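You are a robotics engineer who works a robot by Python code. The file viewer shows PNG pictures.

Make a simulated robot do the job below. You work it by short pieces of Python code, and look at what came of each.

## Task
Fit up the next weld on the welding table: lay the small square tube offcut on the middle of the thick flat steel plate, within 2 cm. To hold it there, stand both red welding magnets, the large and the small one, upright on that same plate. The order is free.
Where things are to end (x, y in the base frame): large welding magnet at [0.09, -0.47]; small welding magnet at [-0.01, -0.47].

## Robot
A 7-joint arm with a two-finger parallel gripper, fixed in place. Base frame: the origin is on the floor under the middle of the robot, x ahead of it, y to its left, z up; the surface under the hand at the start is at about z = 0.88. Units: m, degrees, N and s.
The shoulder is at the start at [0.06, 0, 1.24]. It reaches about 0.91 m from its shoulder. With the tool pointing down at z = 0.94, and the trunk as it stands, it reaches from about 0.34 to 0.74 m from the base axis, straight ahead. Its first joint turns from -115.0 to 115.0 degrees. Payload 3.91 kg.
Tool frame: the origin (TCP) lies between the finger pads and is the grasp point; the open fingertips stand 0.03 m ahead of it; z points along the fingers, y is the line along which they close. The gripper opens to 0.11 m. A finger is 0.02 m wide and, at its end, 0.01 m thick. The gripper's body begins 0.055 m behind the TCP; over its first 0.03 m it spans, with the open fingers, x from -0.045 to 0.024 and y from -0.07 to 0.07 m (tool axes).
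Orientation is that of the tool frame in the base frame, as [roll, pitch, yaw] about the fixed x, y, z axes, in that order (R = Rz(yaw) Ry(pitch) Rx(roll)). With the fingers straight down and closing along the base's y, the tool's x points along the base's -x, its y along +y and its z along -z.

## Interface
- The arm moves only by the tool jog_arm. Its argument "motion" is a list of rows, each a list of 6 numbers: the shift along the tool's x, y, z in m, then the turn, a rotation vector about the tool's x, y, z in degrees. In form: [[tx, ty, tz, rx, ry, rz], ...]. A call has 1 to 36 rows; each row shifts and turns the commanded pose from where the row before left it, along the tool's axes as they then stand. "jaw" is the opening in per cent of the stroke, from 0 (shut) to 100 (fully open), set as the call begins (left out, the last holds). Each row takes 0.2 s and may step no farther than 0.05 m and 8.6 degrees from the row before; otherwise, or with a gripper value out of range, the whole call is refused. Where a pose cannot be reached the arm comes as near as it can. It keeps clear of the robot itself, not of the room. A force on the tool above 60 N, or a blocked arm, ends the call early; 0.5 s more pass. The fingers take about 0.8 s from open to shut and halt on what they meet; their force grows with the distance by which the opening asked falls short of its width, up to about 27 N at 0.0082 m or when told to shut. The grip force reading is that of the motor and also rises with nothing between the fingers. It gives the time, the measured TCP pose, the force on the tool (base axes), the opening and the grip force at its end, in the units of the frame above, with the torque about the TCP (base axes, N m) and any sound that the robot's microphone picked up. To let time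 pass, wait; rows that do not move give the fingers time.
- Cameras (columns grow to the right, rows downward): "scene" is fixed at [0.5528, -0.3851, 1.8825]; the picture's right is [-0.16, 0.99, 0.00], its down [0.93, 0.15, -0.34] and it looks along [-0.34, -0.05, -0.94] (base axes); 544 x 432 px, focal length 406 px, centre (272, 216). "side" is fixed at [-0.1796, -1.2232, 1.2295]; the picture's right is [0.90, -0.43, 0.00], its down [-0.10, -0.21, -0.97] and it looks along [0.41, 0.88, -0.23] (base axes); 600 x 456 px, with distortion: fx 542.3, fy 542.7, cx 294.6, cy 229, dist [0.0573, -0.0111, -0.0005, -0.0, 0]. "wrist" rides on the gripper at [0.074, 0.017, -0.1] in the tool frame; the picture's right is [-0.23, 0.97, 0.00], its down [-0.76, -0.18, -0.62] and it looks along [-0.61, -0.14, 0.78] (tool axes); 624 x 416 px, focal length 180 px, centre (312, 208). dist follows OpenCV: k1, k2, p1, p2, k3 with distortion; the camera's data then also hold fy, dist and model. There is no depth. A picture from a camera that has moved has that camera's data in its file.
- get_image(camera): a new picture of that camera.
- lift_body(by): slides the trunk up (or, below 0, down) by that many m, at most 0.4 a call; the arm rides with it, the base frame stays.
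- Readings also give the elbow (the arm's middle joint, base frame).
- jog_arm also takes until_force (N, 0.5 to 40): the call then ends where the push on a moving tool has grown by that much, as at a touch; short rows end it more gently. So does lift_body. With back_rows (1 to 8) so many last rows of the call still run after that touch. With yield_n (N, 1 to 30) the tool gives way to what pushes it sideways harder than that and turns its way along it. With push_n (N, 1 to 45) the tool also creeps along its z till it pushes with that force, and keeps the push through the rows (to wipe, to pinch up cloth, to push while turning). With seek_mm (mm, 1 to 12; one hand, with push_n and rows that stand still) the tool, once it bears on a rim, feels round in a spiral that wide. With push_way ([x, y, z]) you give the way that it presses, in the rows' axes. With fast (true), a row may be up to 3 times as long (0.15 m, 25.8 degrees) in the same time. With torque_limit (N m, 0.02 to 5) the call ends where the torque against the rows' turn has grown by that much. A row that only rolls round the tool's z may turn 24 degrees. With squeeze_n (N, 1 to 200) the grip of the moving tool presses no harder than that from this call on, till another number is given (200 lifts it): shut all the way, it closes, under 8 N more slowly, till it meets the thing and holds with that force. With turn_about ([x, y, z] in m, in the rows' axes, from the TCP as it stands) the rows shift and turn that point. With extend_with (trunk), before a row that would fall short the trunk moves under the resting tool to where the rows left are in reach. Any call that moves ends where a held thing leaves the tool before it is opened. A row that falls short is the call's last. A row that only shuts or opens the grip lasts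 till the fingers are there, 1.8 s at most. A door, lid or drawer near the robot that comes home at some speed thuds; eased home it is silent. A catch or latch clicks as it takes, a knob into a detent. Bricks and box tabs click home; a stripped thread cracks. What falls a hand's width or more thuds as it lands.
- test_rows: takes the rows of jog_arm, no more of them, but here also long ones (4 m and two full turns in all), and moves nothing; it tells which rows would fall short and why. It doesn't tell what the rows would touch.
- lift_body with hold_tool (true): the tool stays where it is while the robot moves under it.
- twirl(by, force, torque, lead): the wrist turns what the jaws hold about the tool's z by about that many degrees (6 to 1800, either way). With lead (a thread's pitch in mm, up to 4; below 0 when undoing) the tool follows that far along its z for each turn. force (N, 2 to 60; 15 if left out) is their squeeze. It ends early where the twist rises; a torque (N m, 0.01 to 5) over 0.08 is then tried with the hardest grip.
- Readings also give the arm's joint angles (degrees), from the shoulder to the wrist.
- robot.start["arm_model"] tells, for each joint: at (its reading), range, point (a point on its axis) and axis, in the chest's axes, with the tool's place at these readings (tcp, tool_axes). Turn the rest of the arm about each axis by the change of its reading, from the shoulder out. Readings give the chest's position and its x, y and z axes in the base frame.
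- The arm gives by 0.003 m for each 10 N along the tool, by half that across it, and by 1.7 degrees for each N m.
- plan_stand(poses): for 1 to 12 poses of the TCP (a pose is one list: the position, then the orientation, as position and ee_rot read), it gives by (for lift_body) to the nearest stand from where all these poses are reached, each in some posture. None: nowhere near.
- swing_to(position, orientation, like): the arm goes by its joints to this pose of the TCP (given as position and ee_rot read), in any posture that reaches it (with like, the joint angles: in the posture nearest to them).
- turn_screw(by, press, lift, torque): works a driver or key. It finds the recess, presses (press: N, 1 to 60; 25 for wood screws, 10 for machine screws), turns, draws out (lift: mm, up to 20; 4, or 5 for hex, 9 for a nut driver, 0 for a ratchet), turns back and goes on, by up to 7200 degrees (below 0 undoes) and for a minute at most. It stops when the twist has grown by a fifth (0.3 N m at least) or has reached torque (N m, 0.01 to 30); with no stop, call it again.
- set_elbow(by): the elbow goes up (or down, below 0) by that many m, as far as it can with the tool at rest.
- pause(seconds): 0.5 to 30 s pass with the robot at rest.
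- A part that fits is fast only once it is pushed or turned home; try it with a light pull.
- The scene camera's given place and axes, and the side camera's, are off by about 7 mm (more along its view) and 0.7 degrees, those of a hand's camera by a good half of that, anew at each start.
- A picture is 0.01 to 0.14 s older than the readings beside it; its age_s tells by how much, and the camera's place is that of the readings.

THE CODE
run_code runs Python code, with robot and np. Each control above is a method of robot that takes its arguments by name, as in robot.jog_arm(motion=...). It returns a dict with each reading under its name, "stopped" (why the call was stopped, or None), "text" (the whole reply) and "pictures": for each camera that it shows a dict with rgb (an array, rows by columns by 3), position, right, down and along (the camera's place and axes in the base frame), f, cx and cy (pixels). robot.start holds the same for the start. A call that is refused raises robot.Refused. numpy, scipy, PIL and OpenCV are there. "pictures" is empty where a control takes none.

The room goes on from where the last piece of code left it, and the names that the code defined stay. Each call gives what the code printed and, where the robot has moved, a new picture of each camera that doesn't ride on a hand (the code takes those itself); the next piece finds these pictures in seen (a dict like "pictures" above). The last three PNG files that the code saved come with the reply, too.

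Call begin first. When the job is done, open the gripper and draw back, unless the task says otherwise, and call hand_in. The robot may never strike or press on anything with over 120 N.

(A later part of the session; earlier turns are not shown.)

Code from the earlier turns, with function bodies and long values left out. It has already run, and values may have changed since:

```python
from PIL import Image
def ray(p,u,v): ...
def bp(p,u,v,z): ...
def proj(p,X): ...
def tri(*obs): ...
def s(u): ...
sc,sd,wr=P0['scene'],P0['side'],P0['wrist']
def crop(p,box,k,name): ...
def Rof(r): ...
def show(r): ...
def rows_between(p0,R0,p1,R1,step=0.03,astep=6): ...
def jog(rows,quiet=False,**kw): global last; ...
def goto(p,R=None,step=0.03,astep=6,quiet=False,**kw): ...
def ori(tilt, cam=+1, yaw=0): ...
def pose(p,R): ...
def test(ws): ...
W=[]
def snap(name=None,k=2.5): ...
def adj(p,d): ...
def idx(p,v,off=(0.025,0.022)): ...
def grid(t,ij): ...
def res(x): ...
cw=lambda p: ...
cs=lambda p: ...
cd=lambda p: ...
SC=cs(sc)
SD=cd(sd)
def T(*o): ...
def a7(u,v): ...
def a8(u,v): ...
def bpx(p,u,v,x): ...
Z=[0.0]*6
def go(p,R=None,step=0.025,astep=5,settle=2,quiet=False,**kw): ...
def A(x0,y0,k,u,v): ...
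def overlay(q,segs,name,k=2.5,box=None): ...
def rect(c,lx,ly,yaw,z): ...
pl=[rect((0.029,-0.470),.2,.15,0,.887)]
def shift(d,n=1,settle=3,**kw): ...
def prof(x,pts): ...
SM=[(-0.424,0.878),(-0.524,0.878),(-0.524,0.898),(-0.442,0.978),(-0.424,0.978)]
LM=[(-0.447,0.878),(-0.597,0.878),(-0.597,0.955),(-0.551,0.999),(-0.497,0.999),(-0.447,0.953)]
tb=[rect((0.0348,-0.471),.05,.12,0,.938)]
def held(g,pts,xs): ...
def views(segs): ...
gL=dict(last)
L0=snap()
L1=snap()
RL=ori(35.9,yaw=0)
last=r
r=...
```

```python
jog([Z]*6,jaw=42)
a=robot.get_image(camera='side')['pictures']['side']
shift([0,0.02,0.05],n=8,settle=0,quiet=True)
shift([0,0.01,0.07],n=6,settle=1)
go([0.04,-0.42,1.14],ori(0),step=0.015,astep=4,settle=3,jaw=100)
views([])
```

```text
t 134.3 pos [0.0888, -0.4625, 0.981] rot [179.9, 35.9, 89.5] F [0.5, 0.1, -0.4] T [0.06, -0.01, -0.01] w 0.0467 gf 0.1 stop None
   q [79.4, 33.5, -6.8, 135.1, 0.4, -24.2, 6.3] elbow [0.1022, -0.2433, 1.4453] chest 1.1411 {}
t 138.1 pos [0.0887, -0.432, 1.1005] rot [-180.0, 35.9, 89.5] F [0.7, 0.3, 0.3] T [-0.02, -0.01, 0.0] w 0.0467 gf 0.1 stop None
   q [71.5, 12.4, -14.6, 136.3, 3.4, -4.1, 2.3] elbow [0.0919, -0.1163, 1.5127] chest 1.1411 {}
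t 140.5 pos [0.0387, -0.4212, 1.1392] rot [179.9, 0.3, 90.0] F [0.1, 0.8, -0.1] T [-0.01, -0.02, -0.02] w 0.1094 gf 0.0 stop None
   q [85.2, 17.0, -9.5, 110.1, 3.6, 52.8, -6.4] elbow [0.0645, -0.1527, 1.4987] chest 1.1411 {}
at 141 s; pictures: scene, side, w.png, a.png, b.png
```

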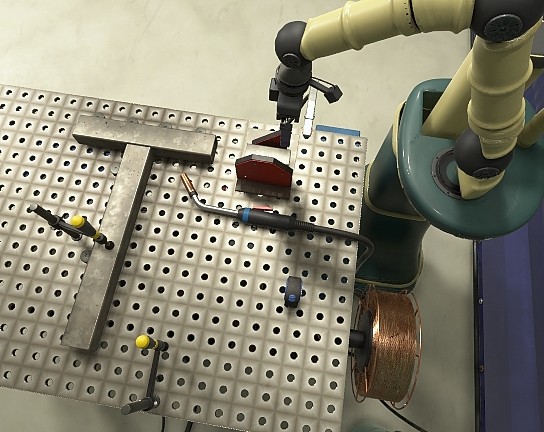

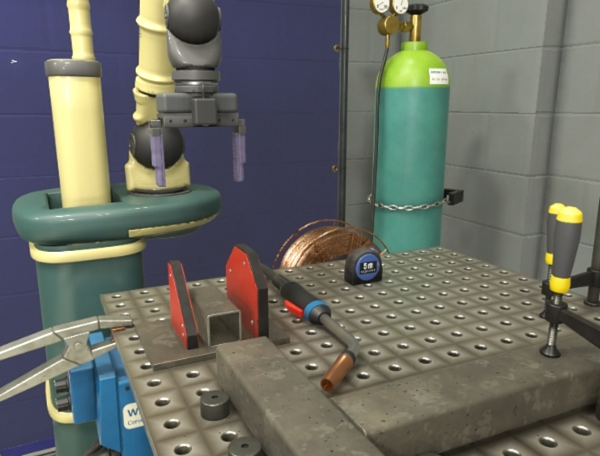

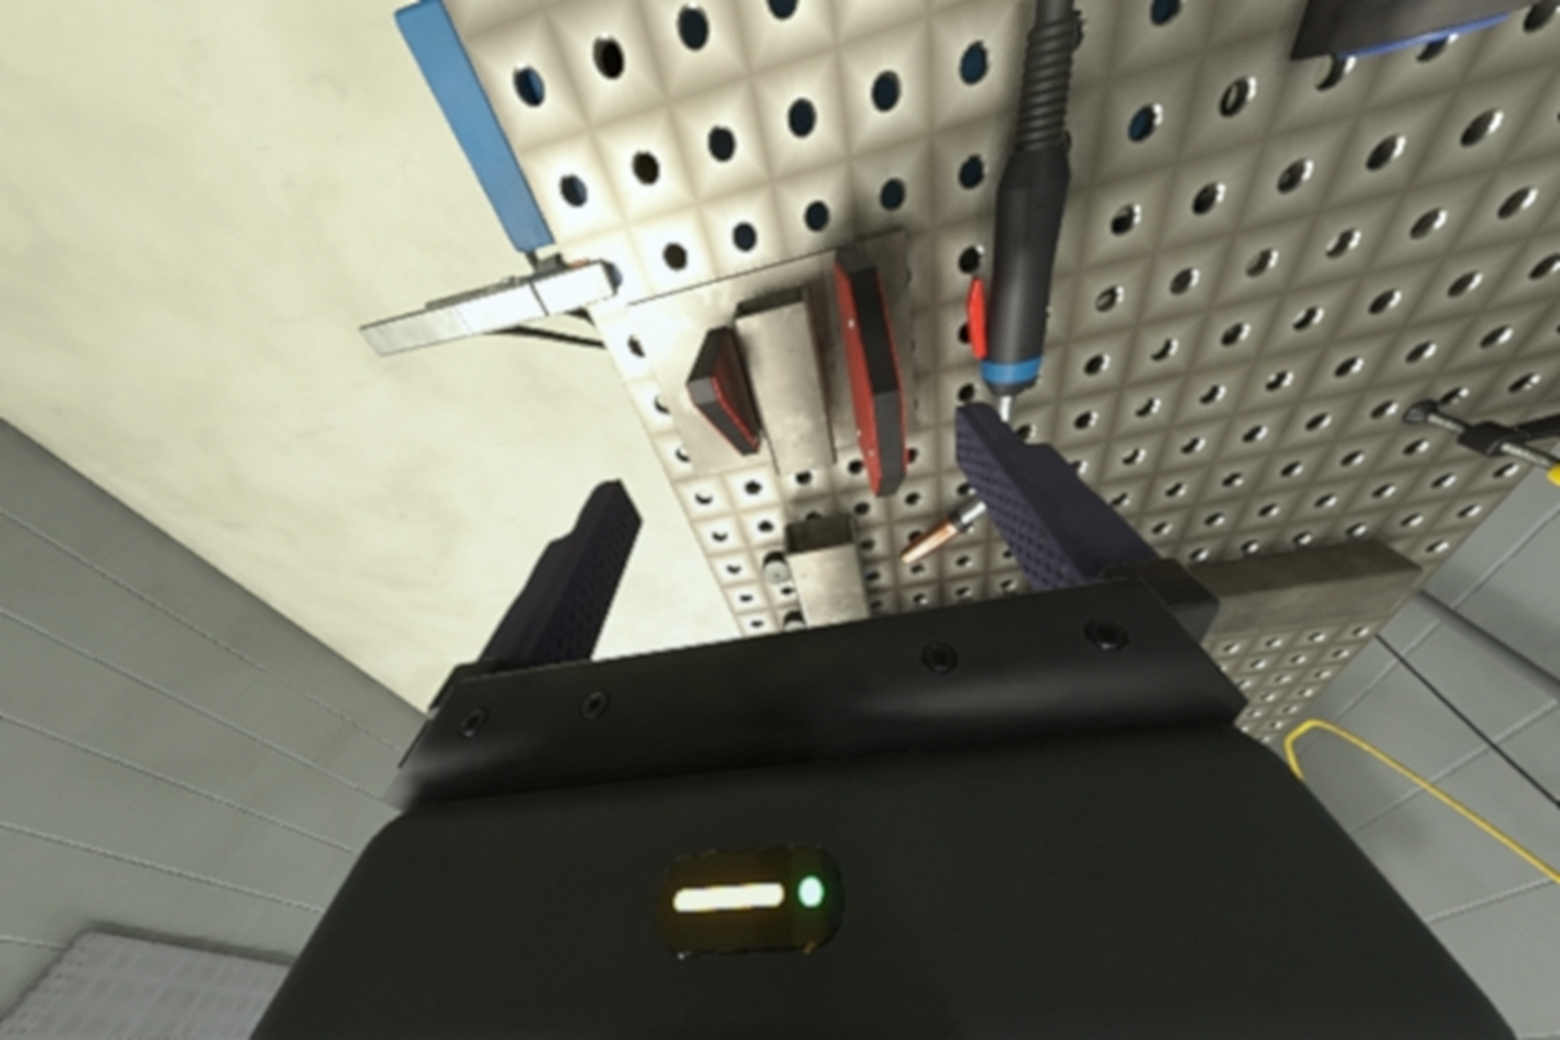

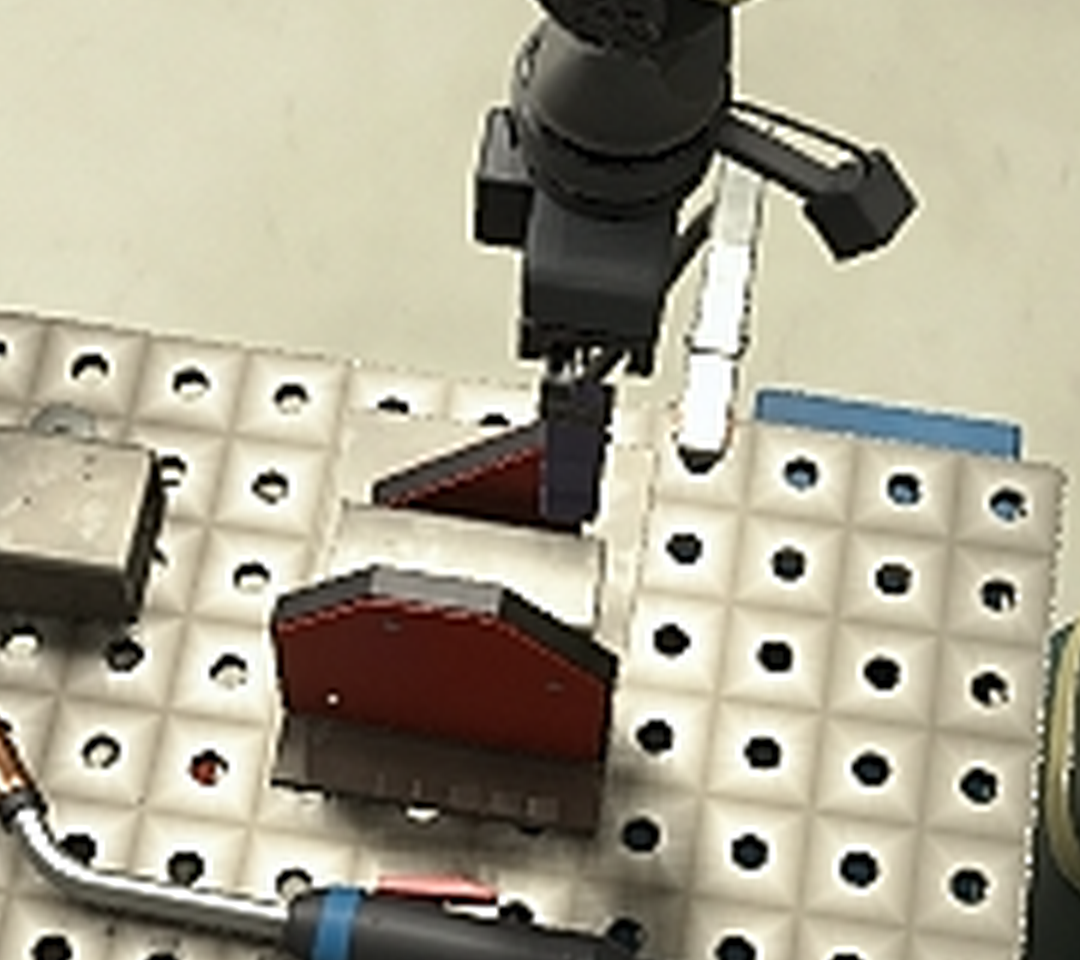

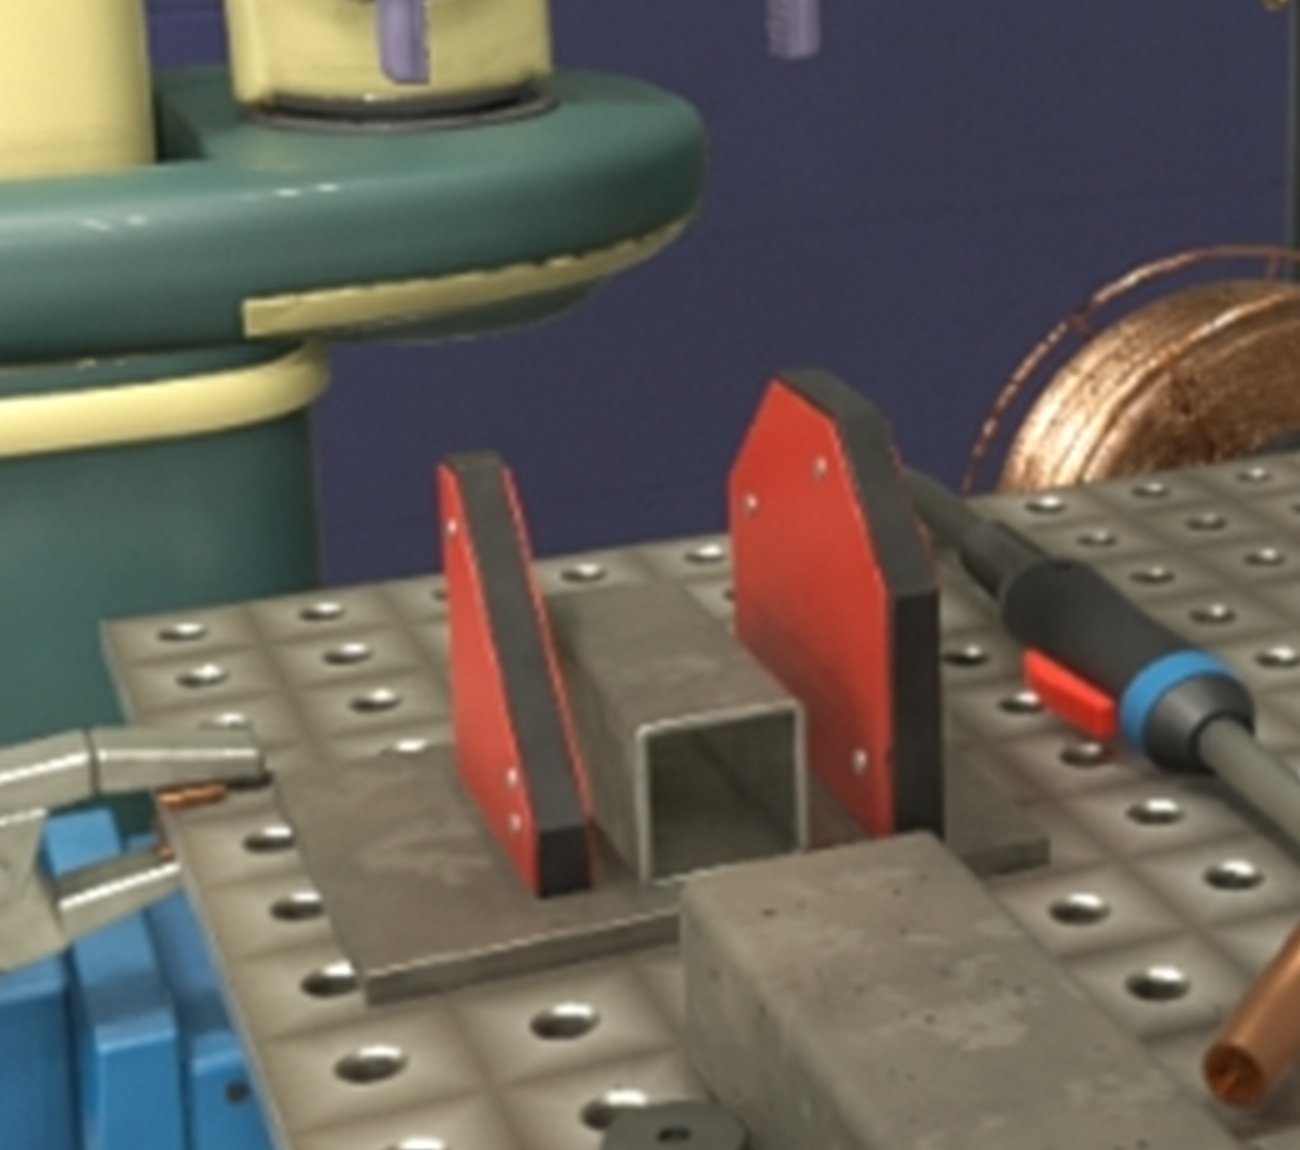

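```python
q=cw(W[-1])
print('tube corners',T((q,735,320),(SC,*A(190,60,6,603,541))),T((q,779,474),(SD,*A(80,170,5,640,728)),(SC,*A(190,60,6,345,503))),T((q,834,464),(SD,*A(80,170,5,803,703))))
go([0.04,-0.42,1.20],ori(0),step=0.015,settle=2)
r=robot.pause(seconds=3); last=r
def mv(pts,dy): return [(y+dy,z+0.01) for y,z in pts]
segs=pl+[rect((0.030,-0.470),.05,.12,0,.938)]+[prof(x,mv(SM,0.004)) for x in(-0.0178,-0.0022)]+[prof(x,mv(LM,0.052)) for x in(0.0822,0.0978)]
s3=robot.get_image(camera='scene')['pictures']['scene']; d3=robot.get_image(camera='side')['pictures']['side']
overlay(cs(s3),segs,'a.png',k=8,box=(210,100,330,220))
overlay(cd(d3),segs,'b.png',k=6,box=(110,220,310,390))
D=np.abs(s3['rgb'].astype(int)-sc['rgb'].astype(int)).max(2); D2=np.abs(d3['rgb'].astype(int)-sd['rgb'].astype(int)).max(2)
im=np.zeros((456,1144),np.uint8); im[:432,:544]=np.clip(D*2,0,255); im[:,544:]=np.clip(D2*2,0,255); Image.fromarray(im).save('c.png')
```

```text
tube corners (array([ 0.01  , -0.4114,  0.9347]), array([0.1, 0.1])) (array([ 0.0105, -0.5288,  0.9353]), array([0.1, 0.4, 0.3])) (array([ 0.0558, -0.5306,  0.9351]), array([1.7, 1.7]))
t 142.0 pos [0.041, -0.4181, 1.1987] rot [-180.0, -0.2, 90.0] F [0.2, 0.4, 0.3] T [0.02, 0.01, 0.04] w 0.1094 gf 0.0 stop None
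   q [84.1, 13.2, -10.3, 103.7, 2.6, 63.4, -5.2] elbow [0.0666, -0.1248, 1.5088] chest 1.1411 {}
at 145 s; pictures: scene, side, a.png, b.png, c.png
```

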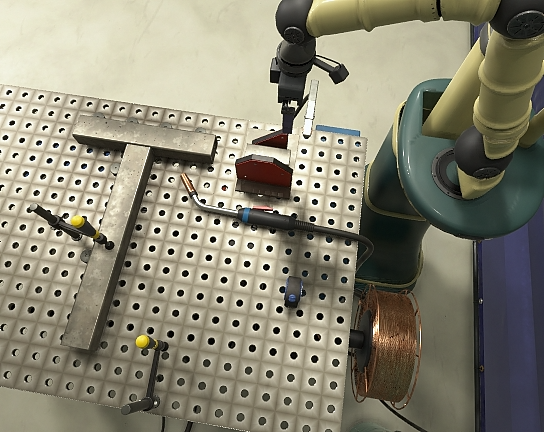

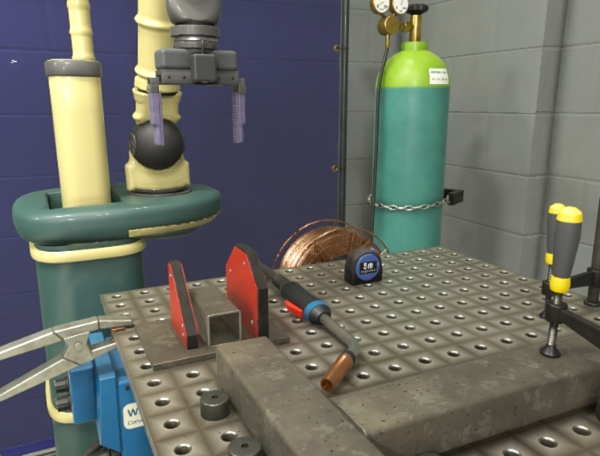

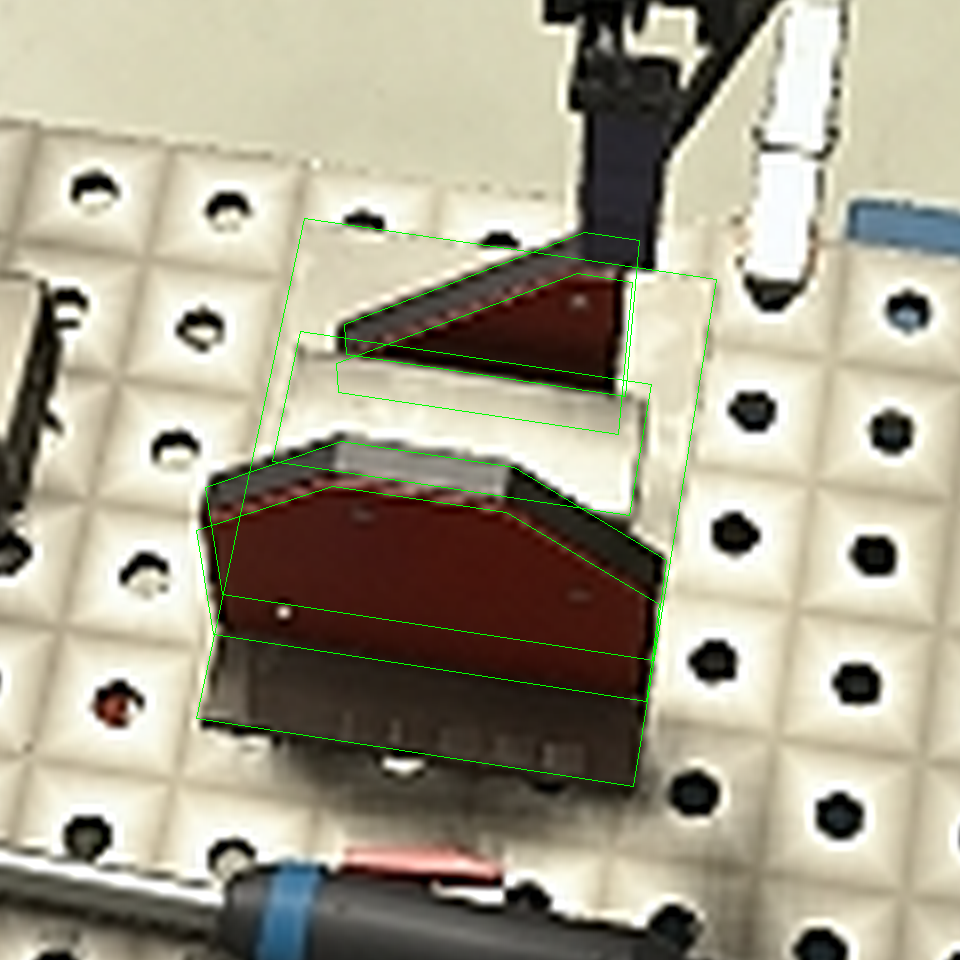

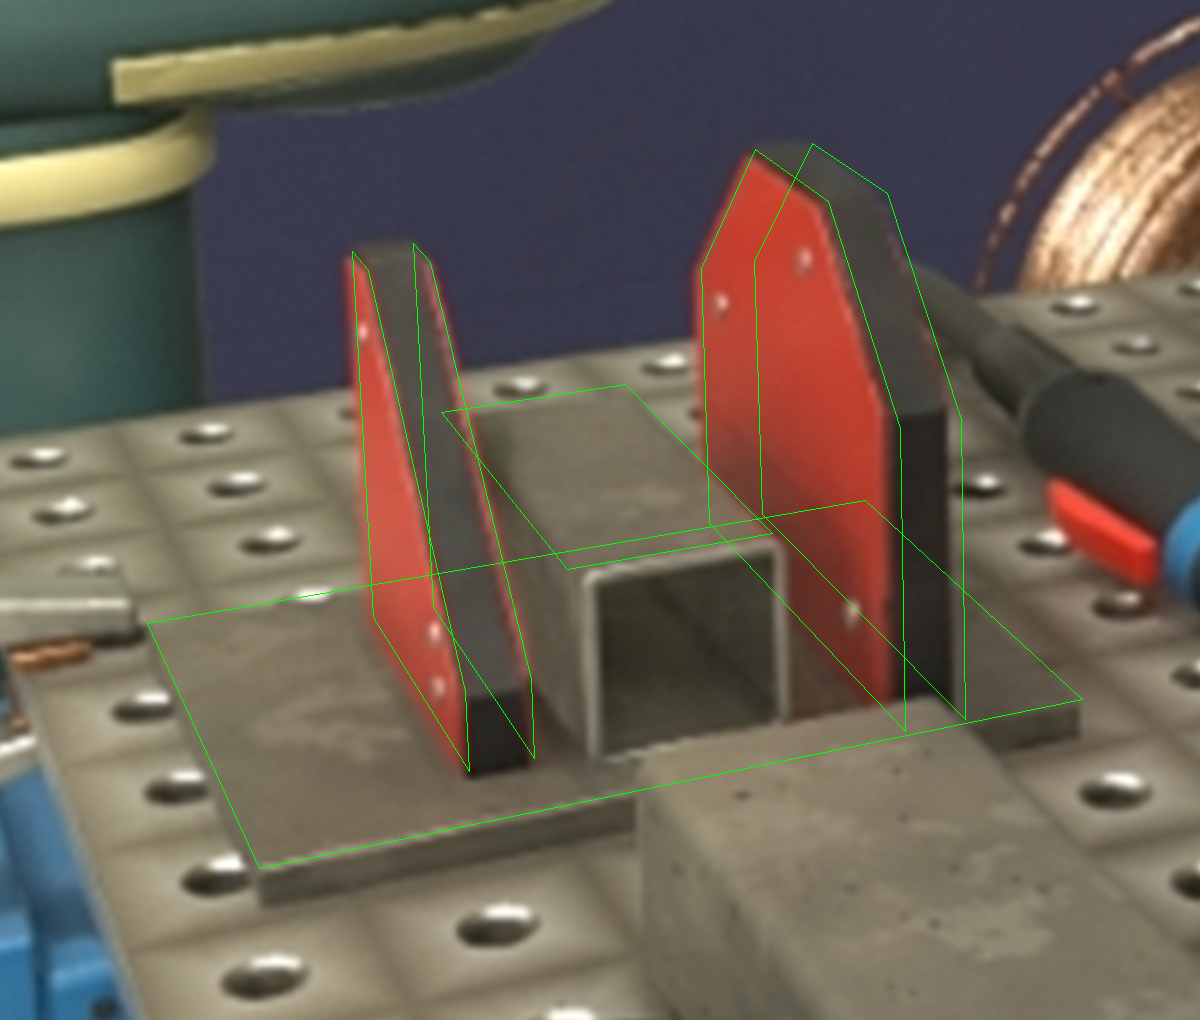

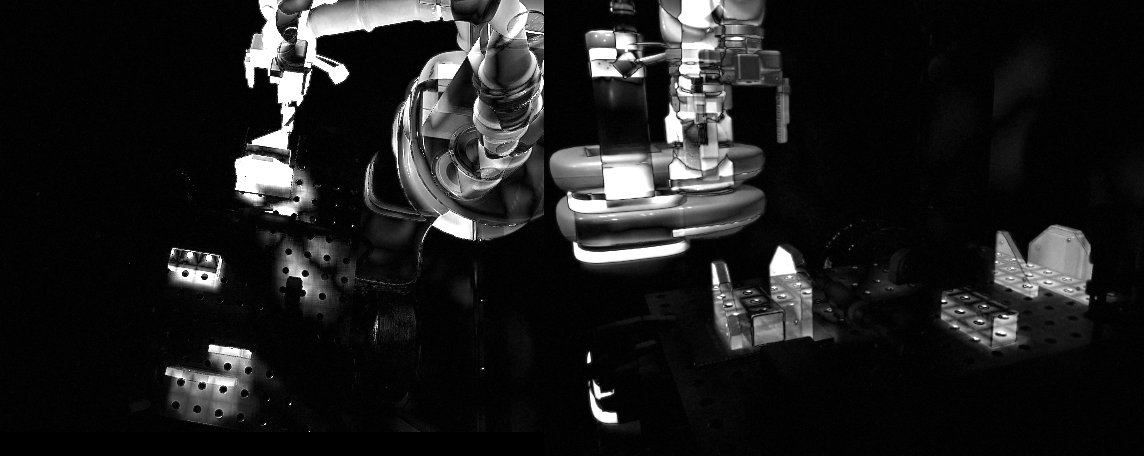

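Request:
hand_in()

```text
Handed in.
```

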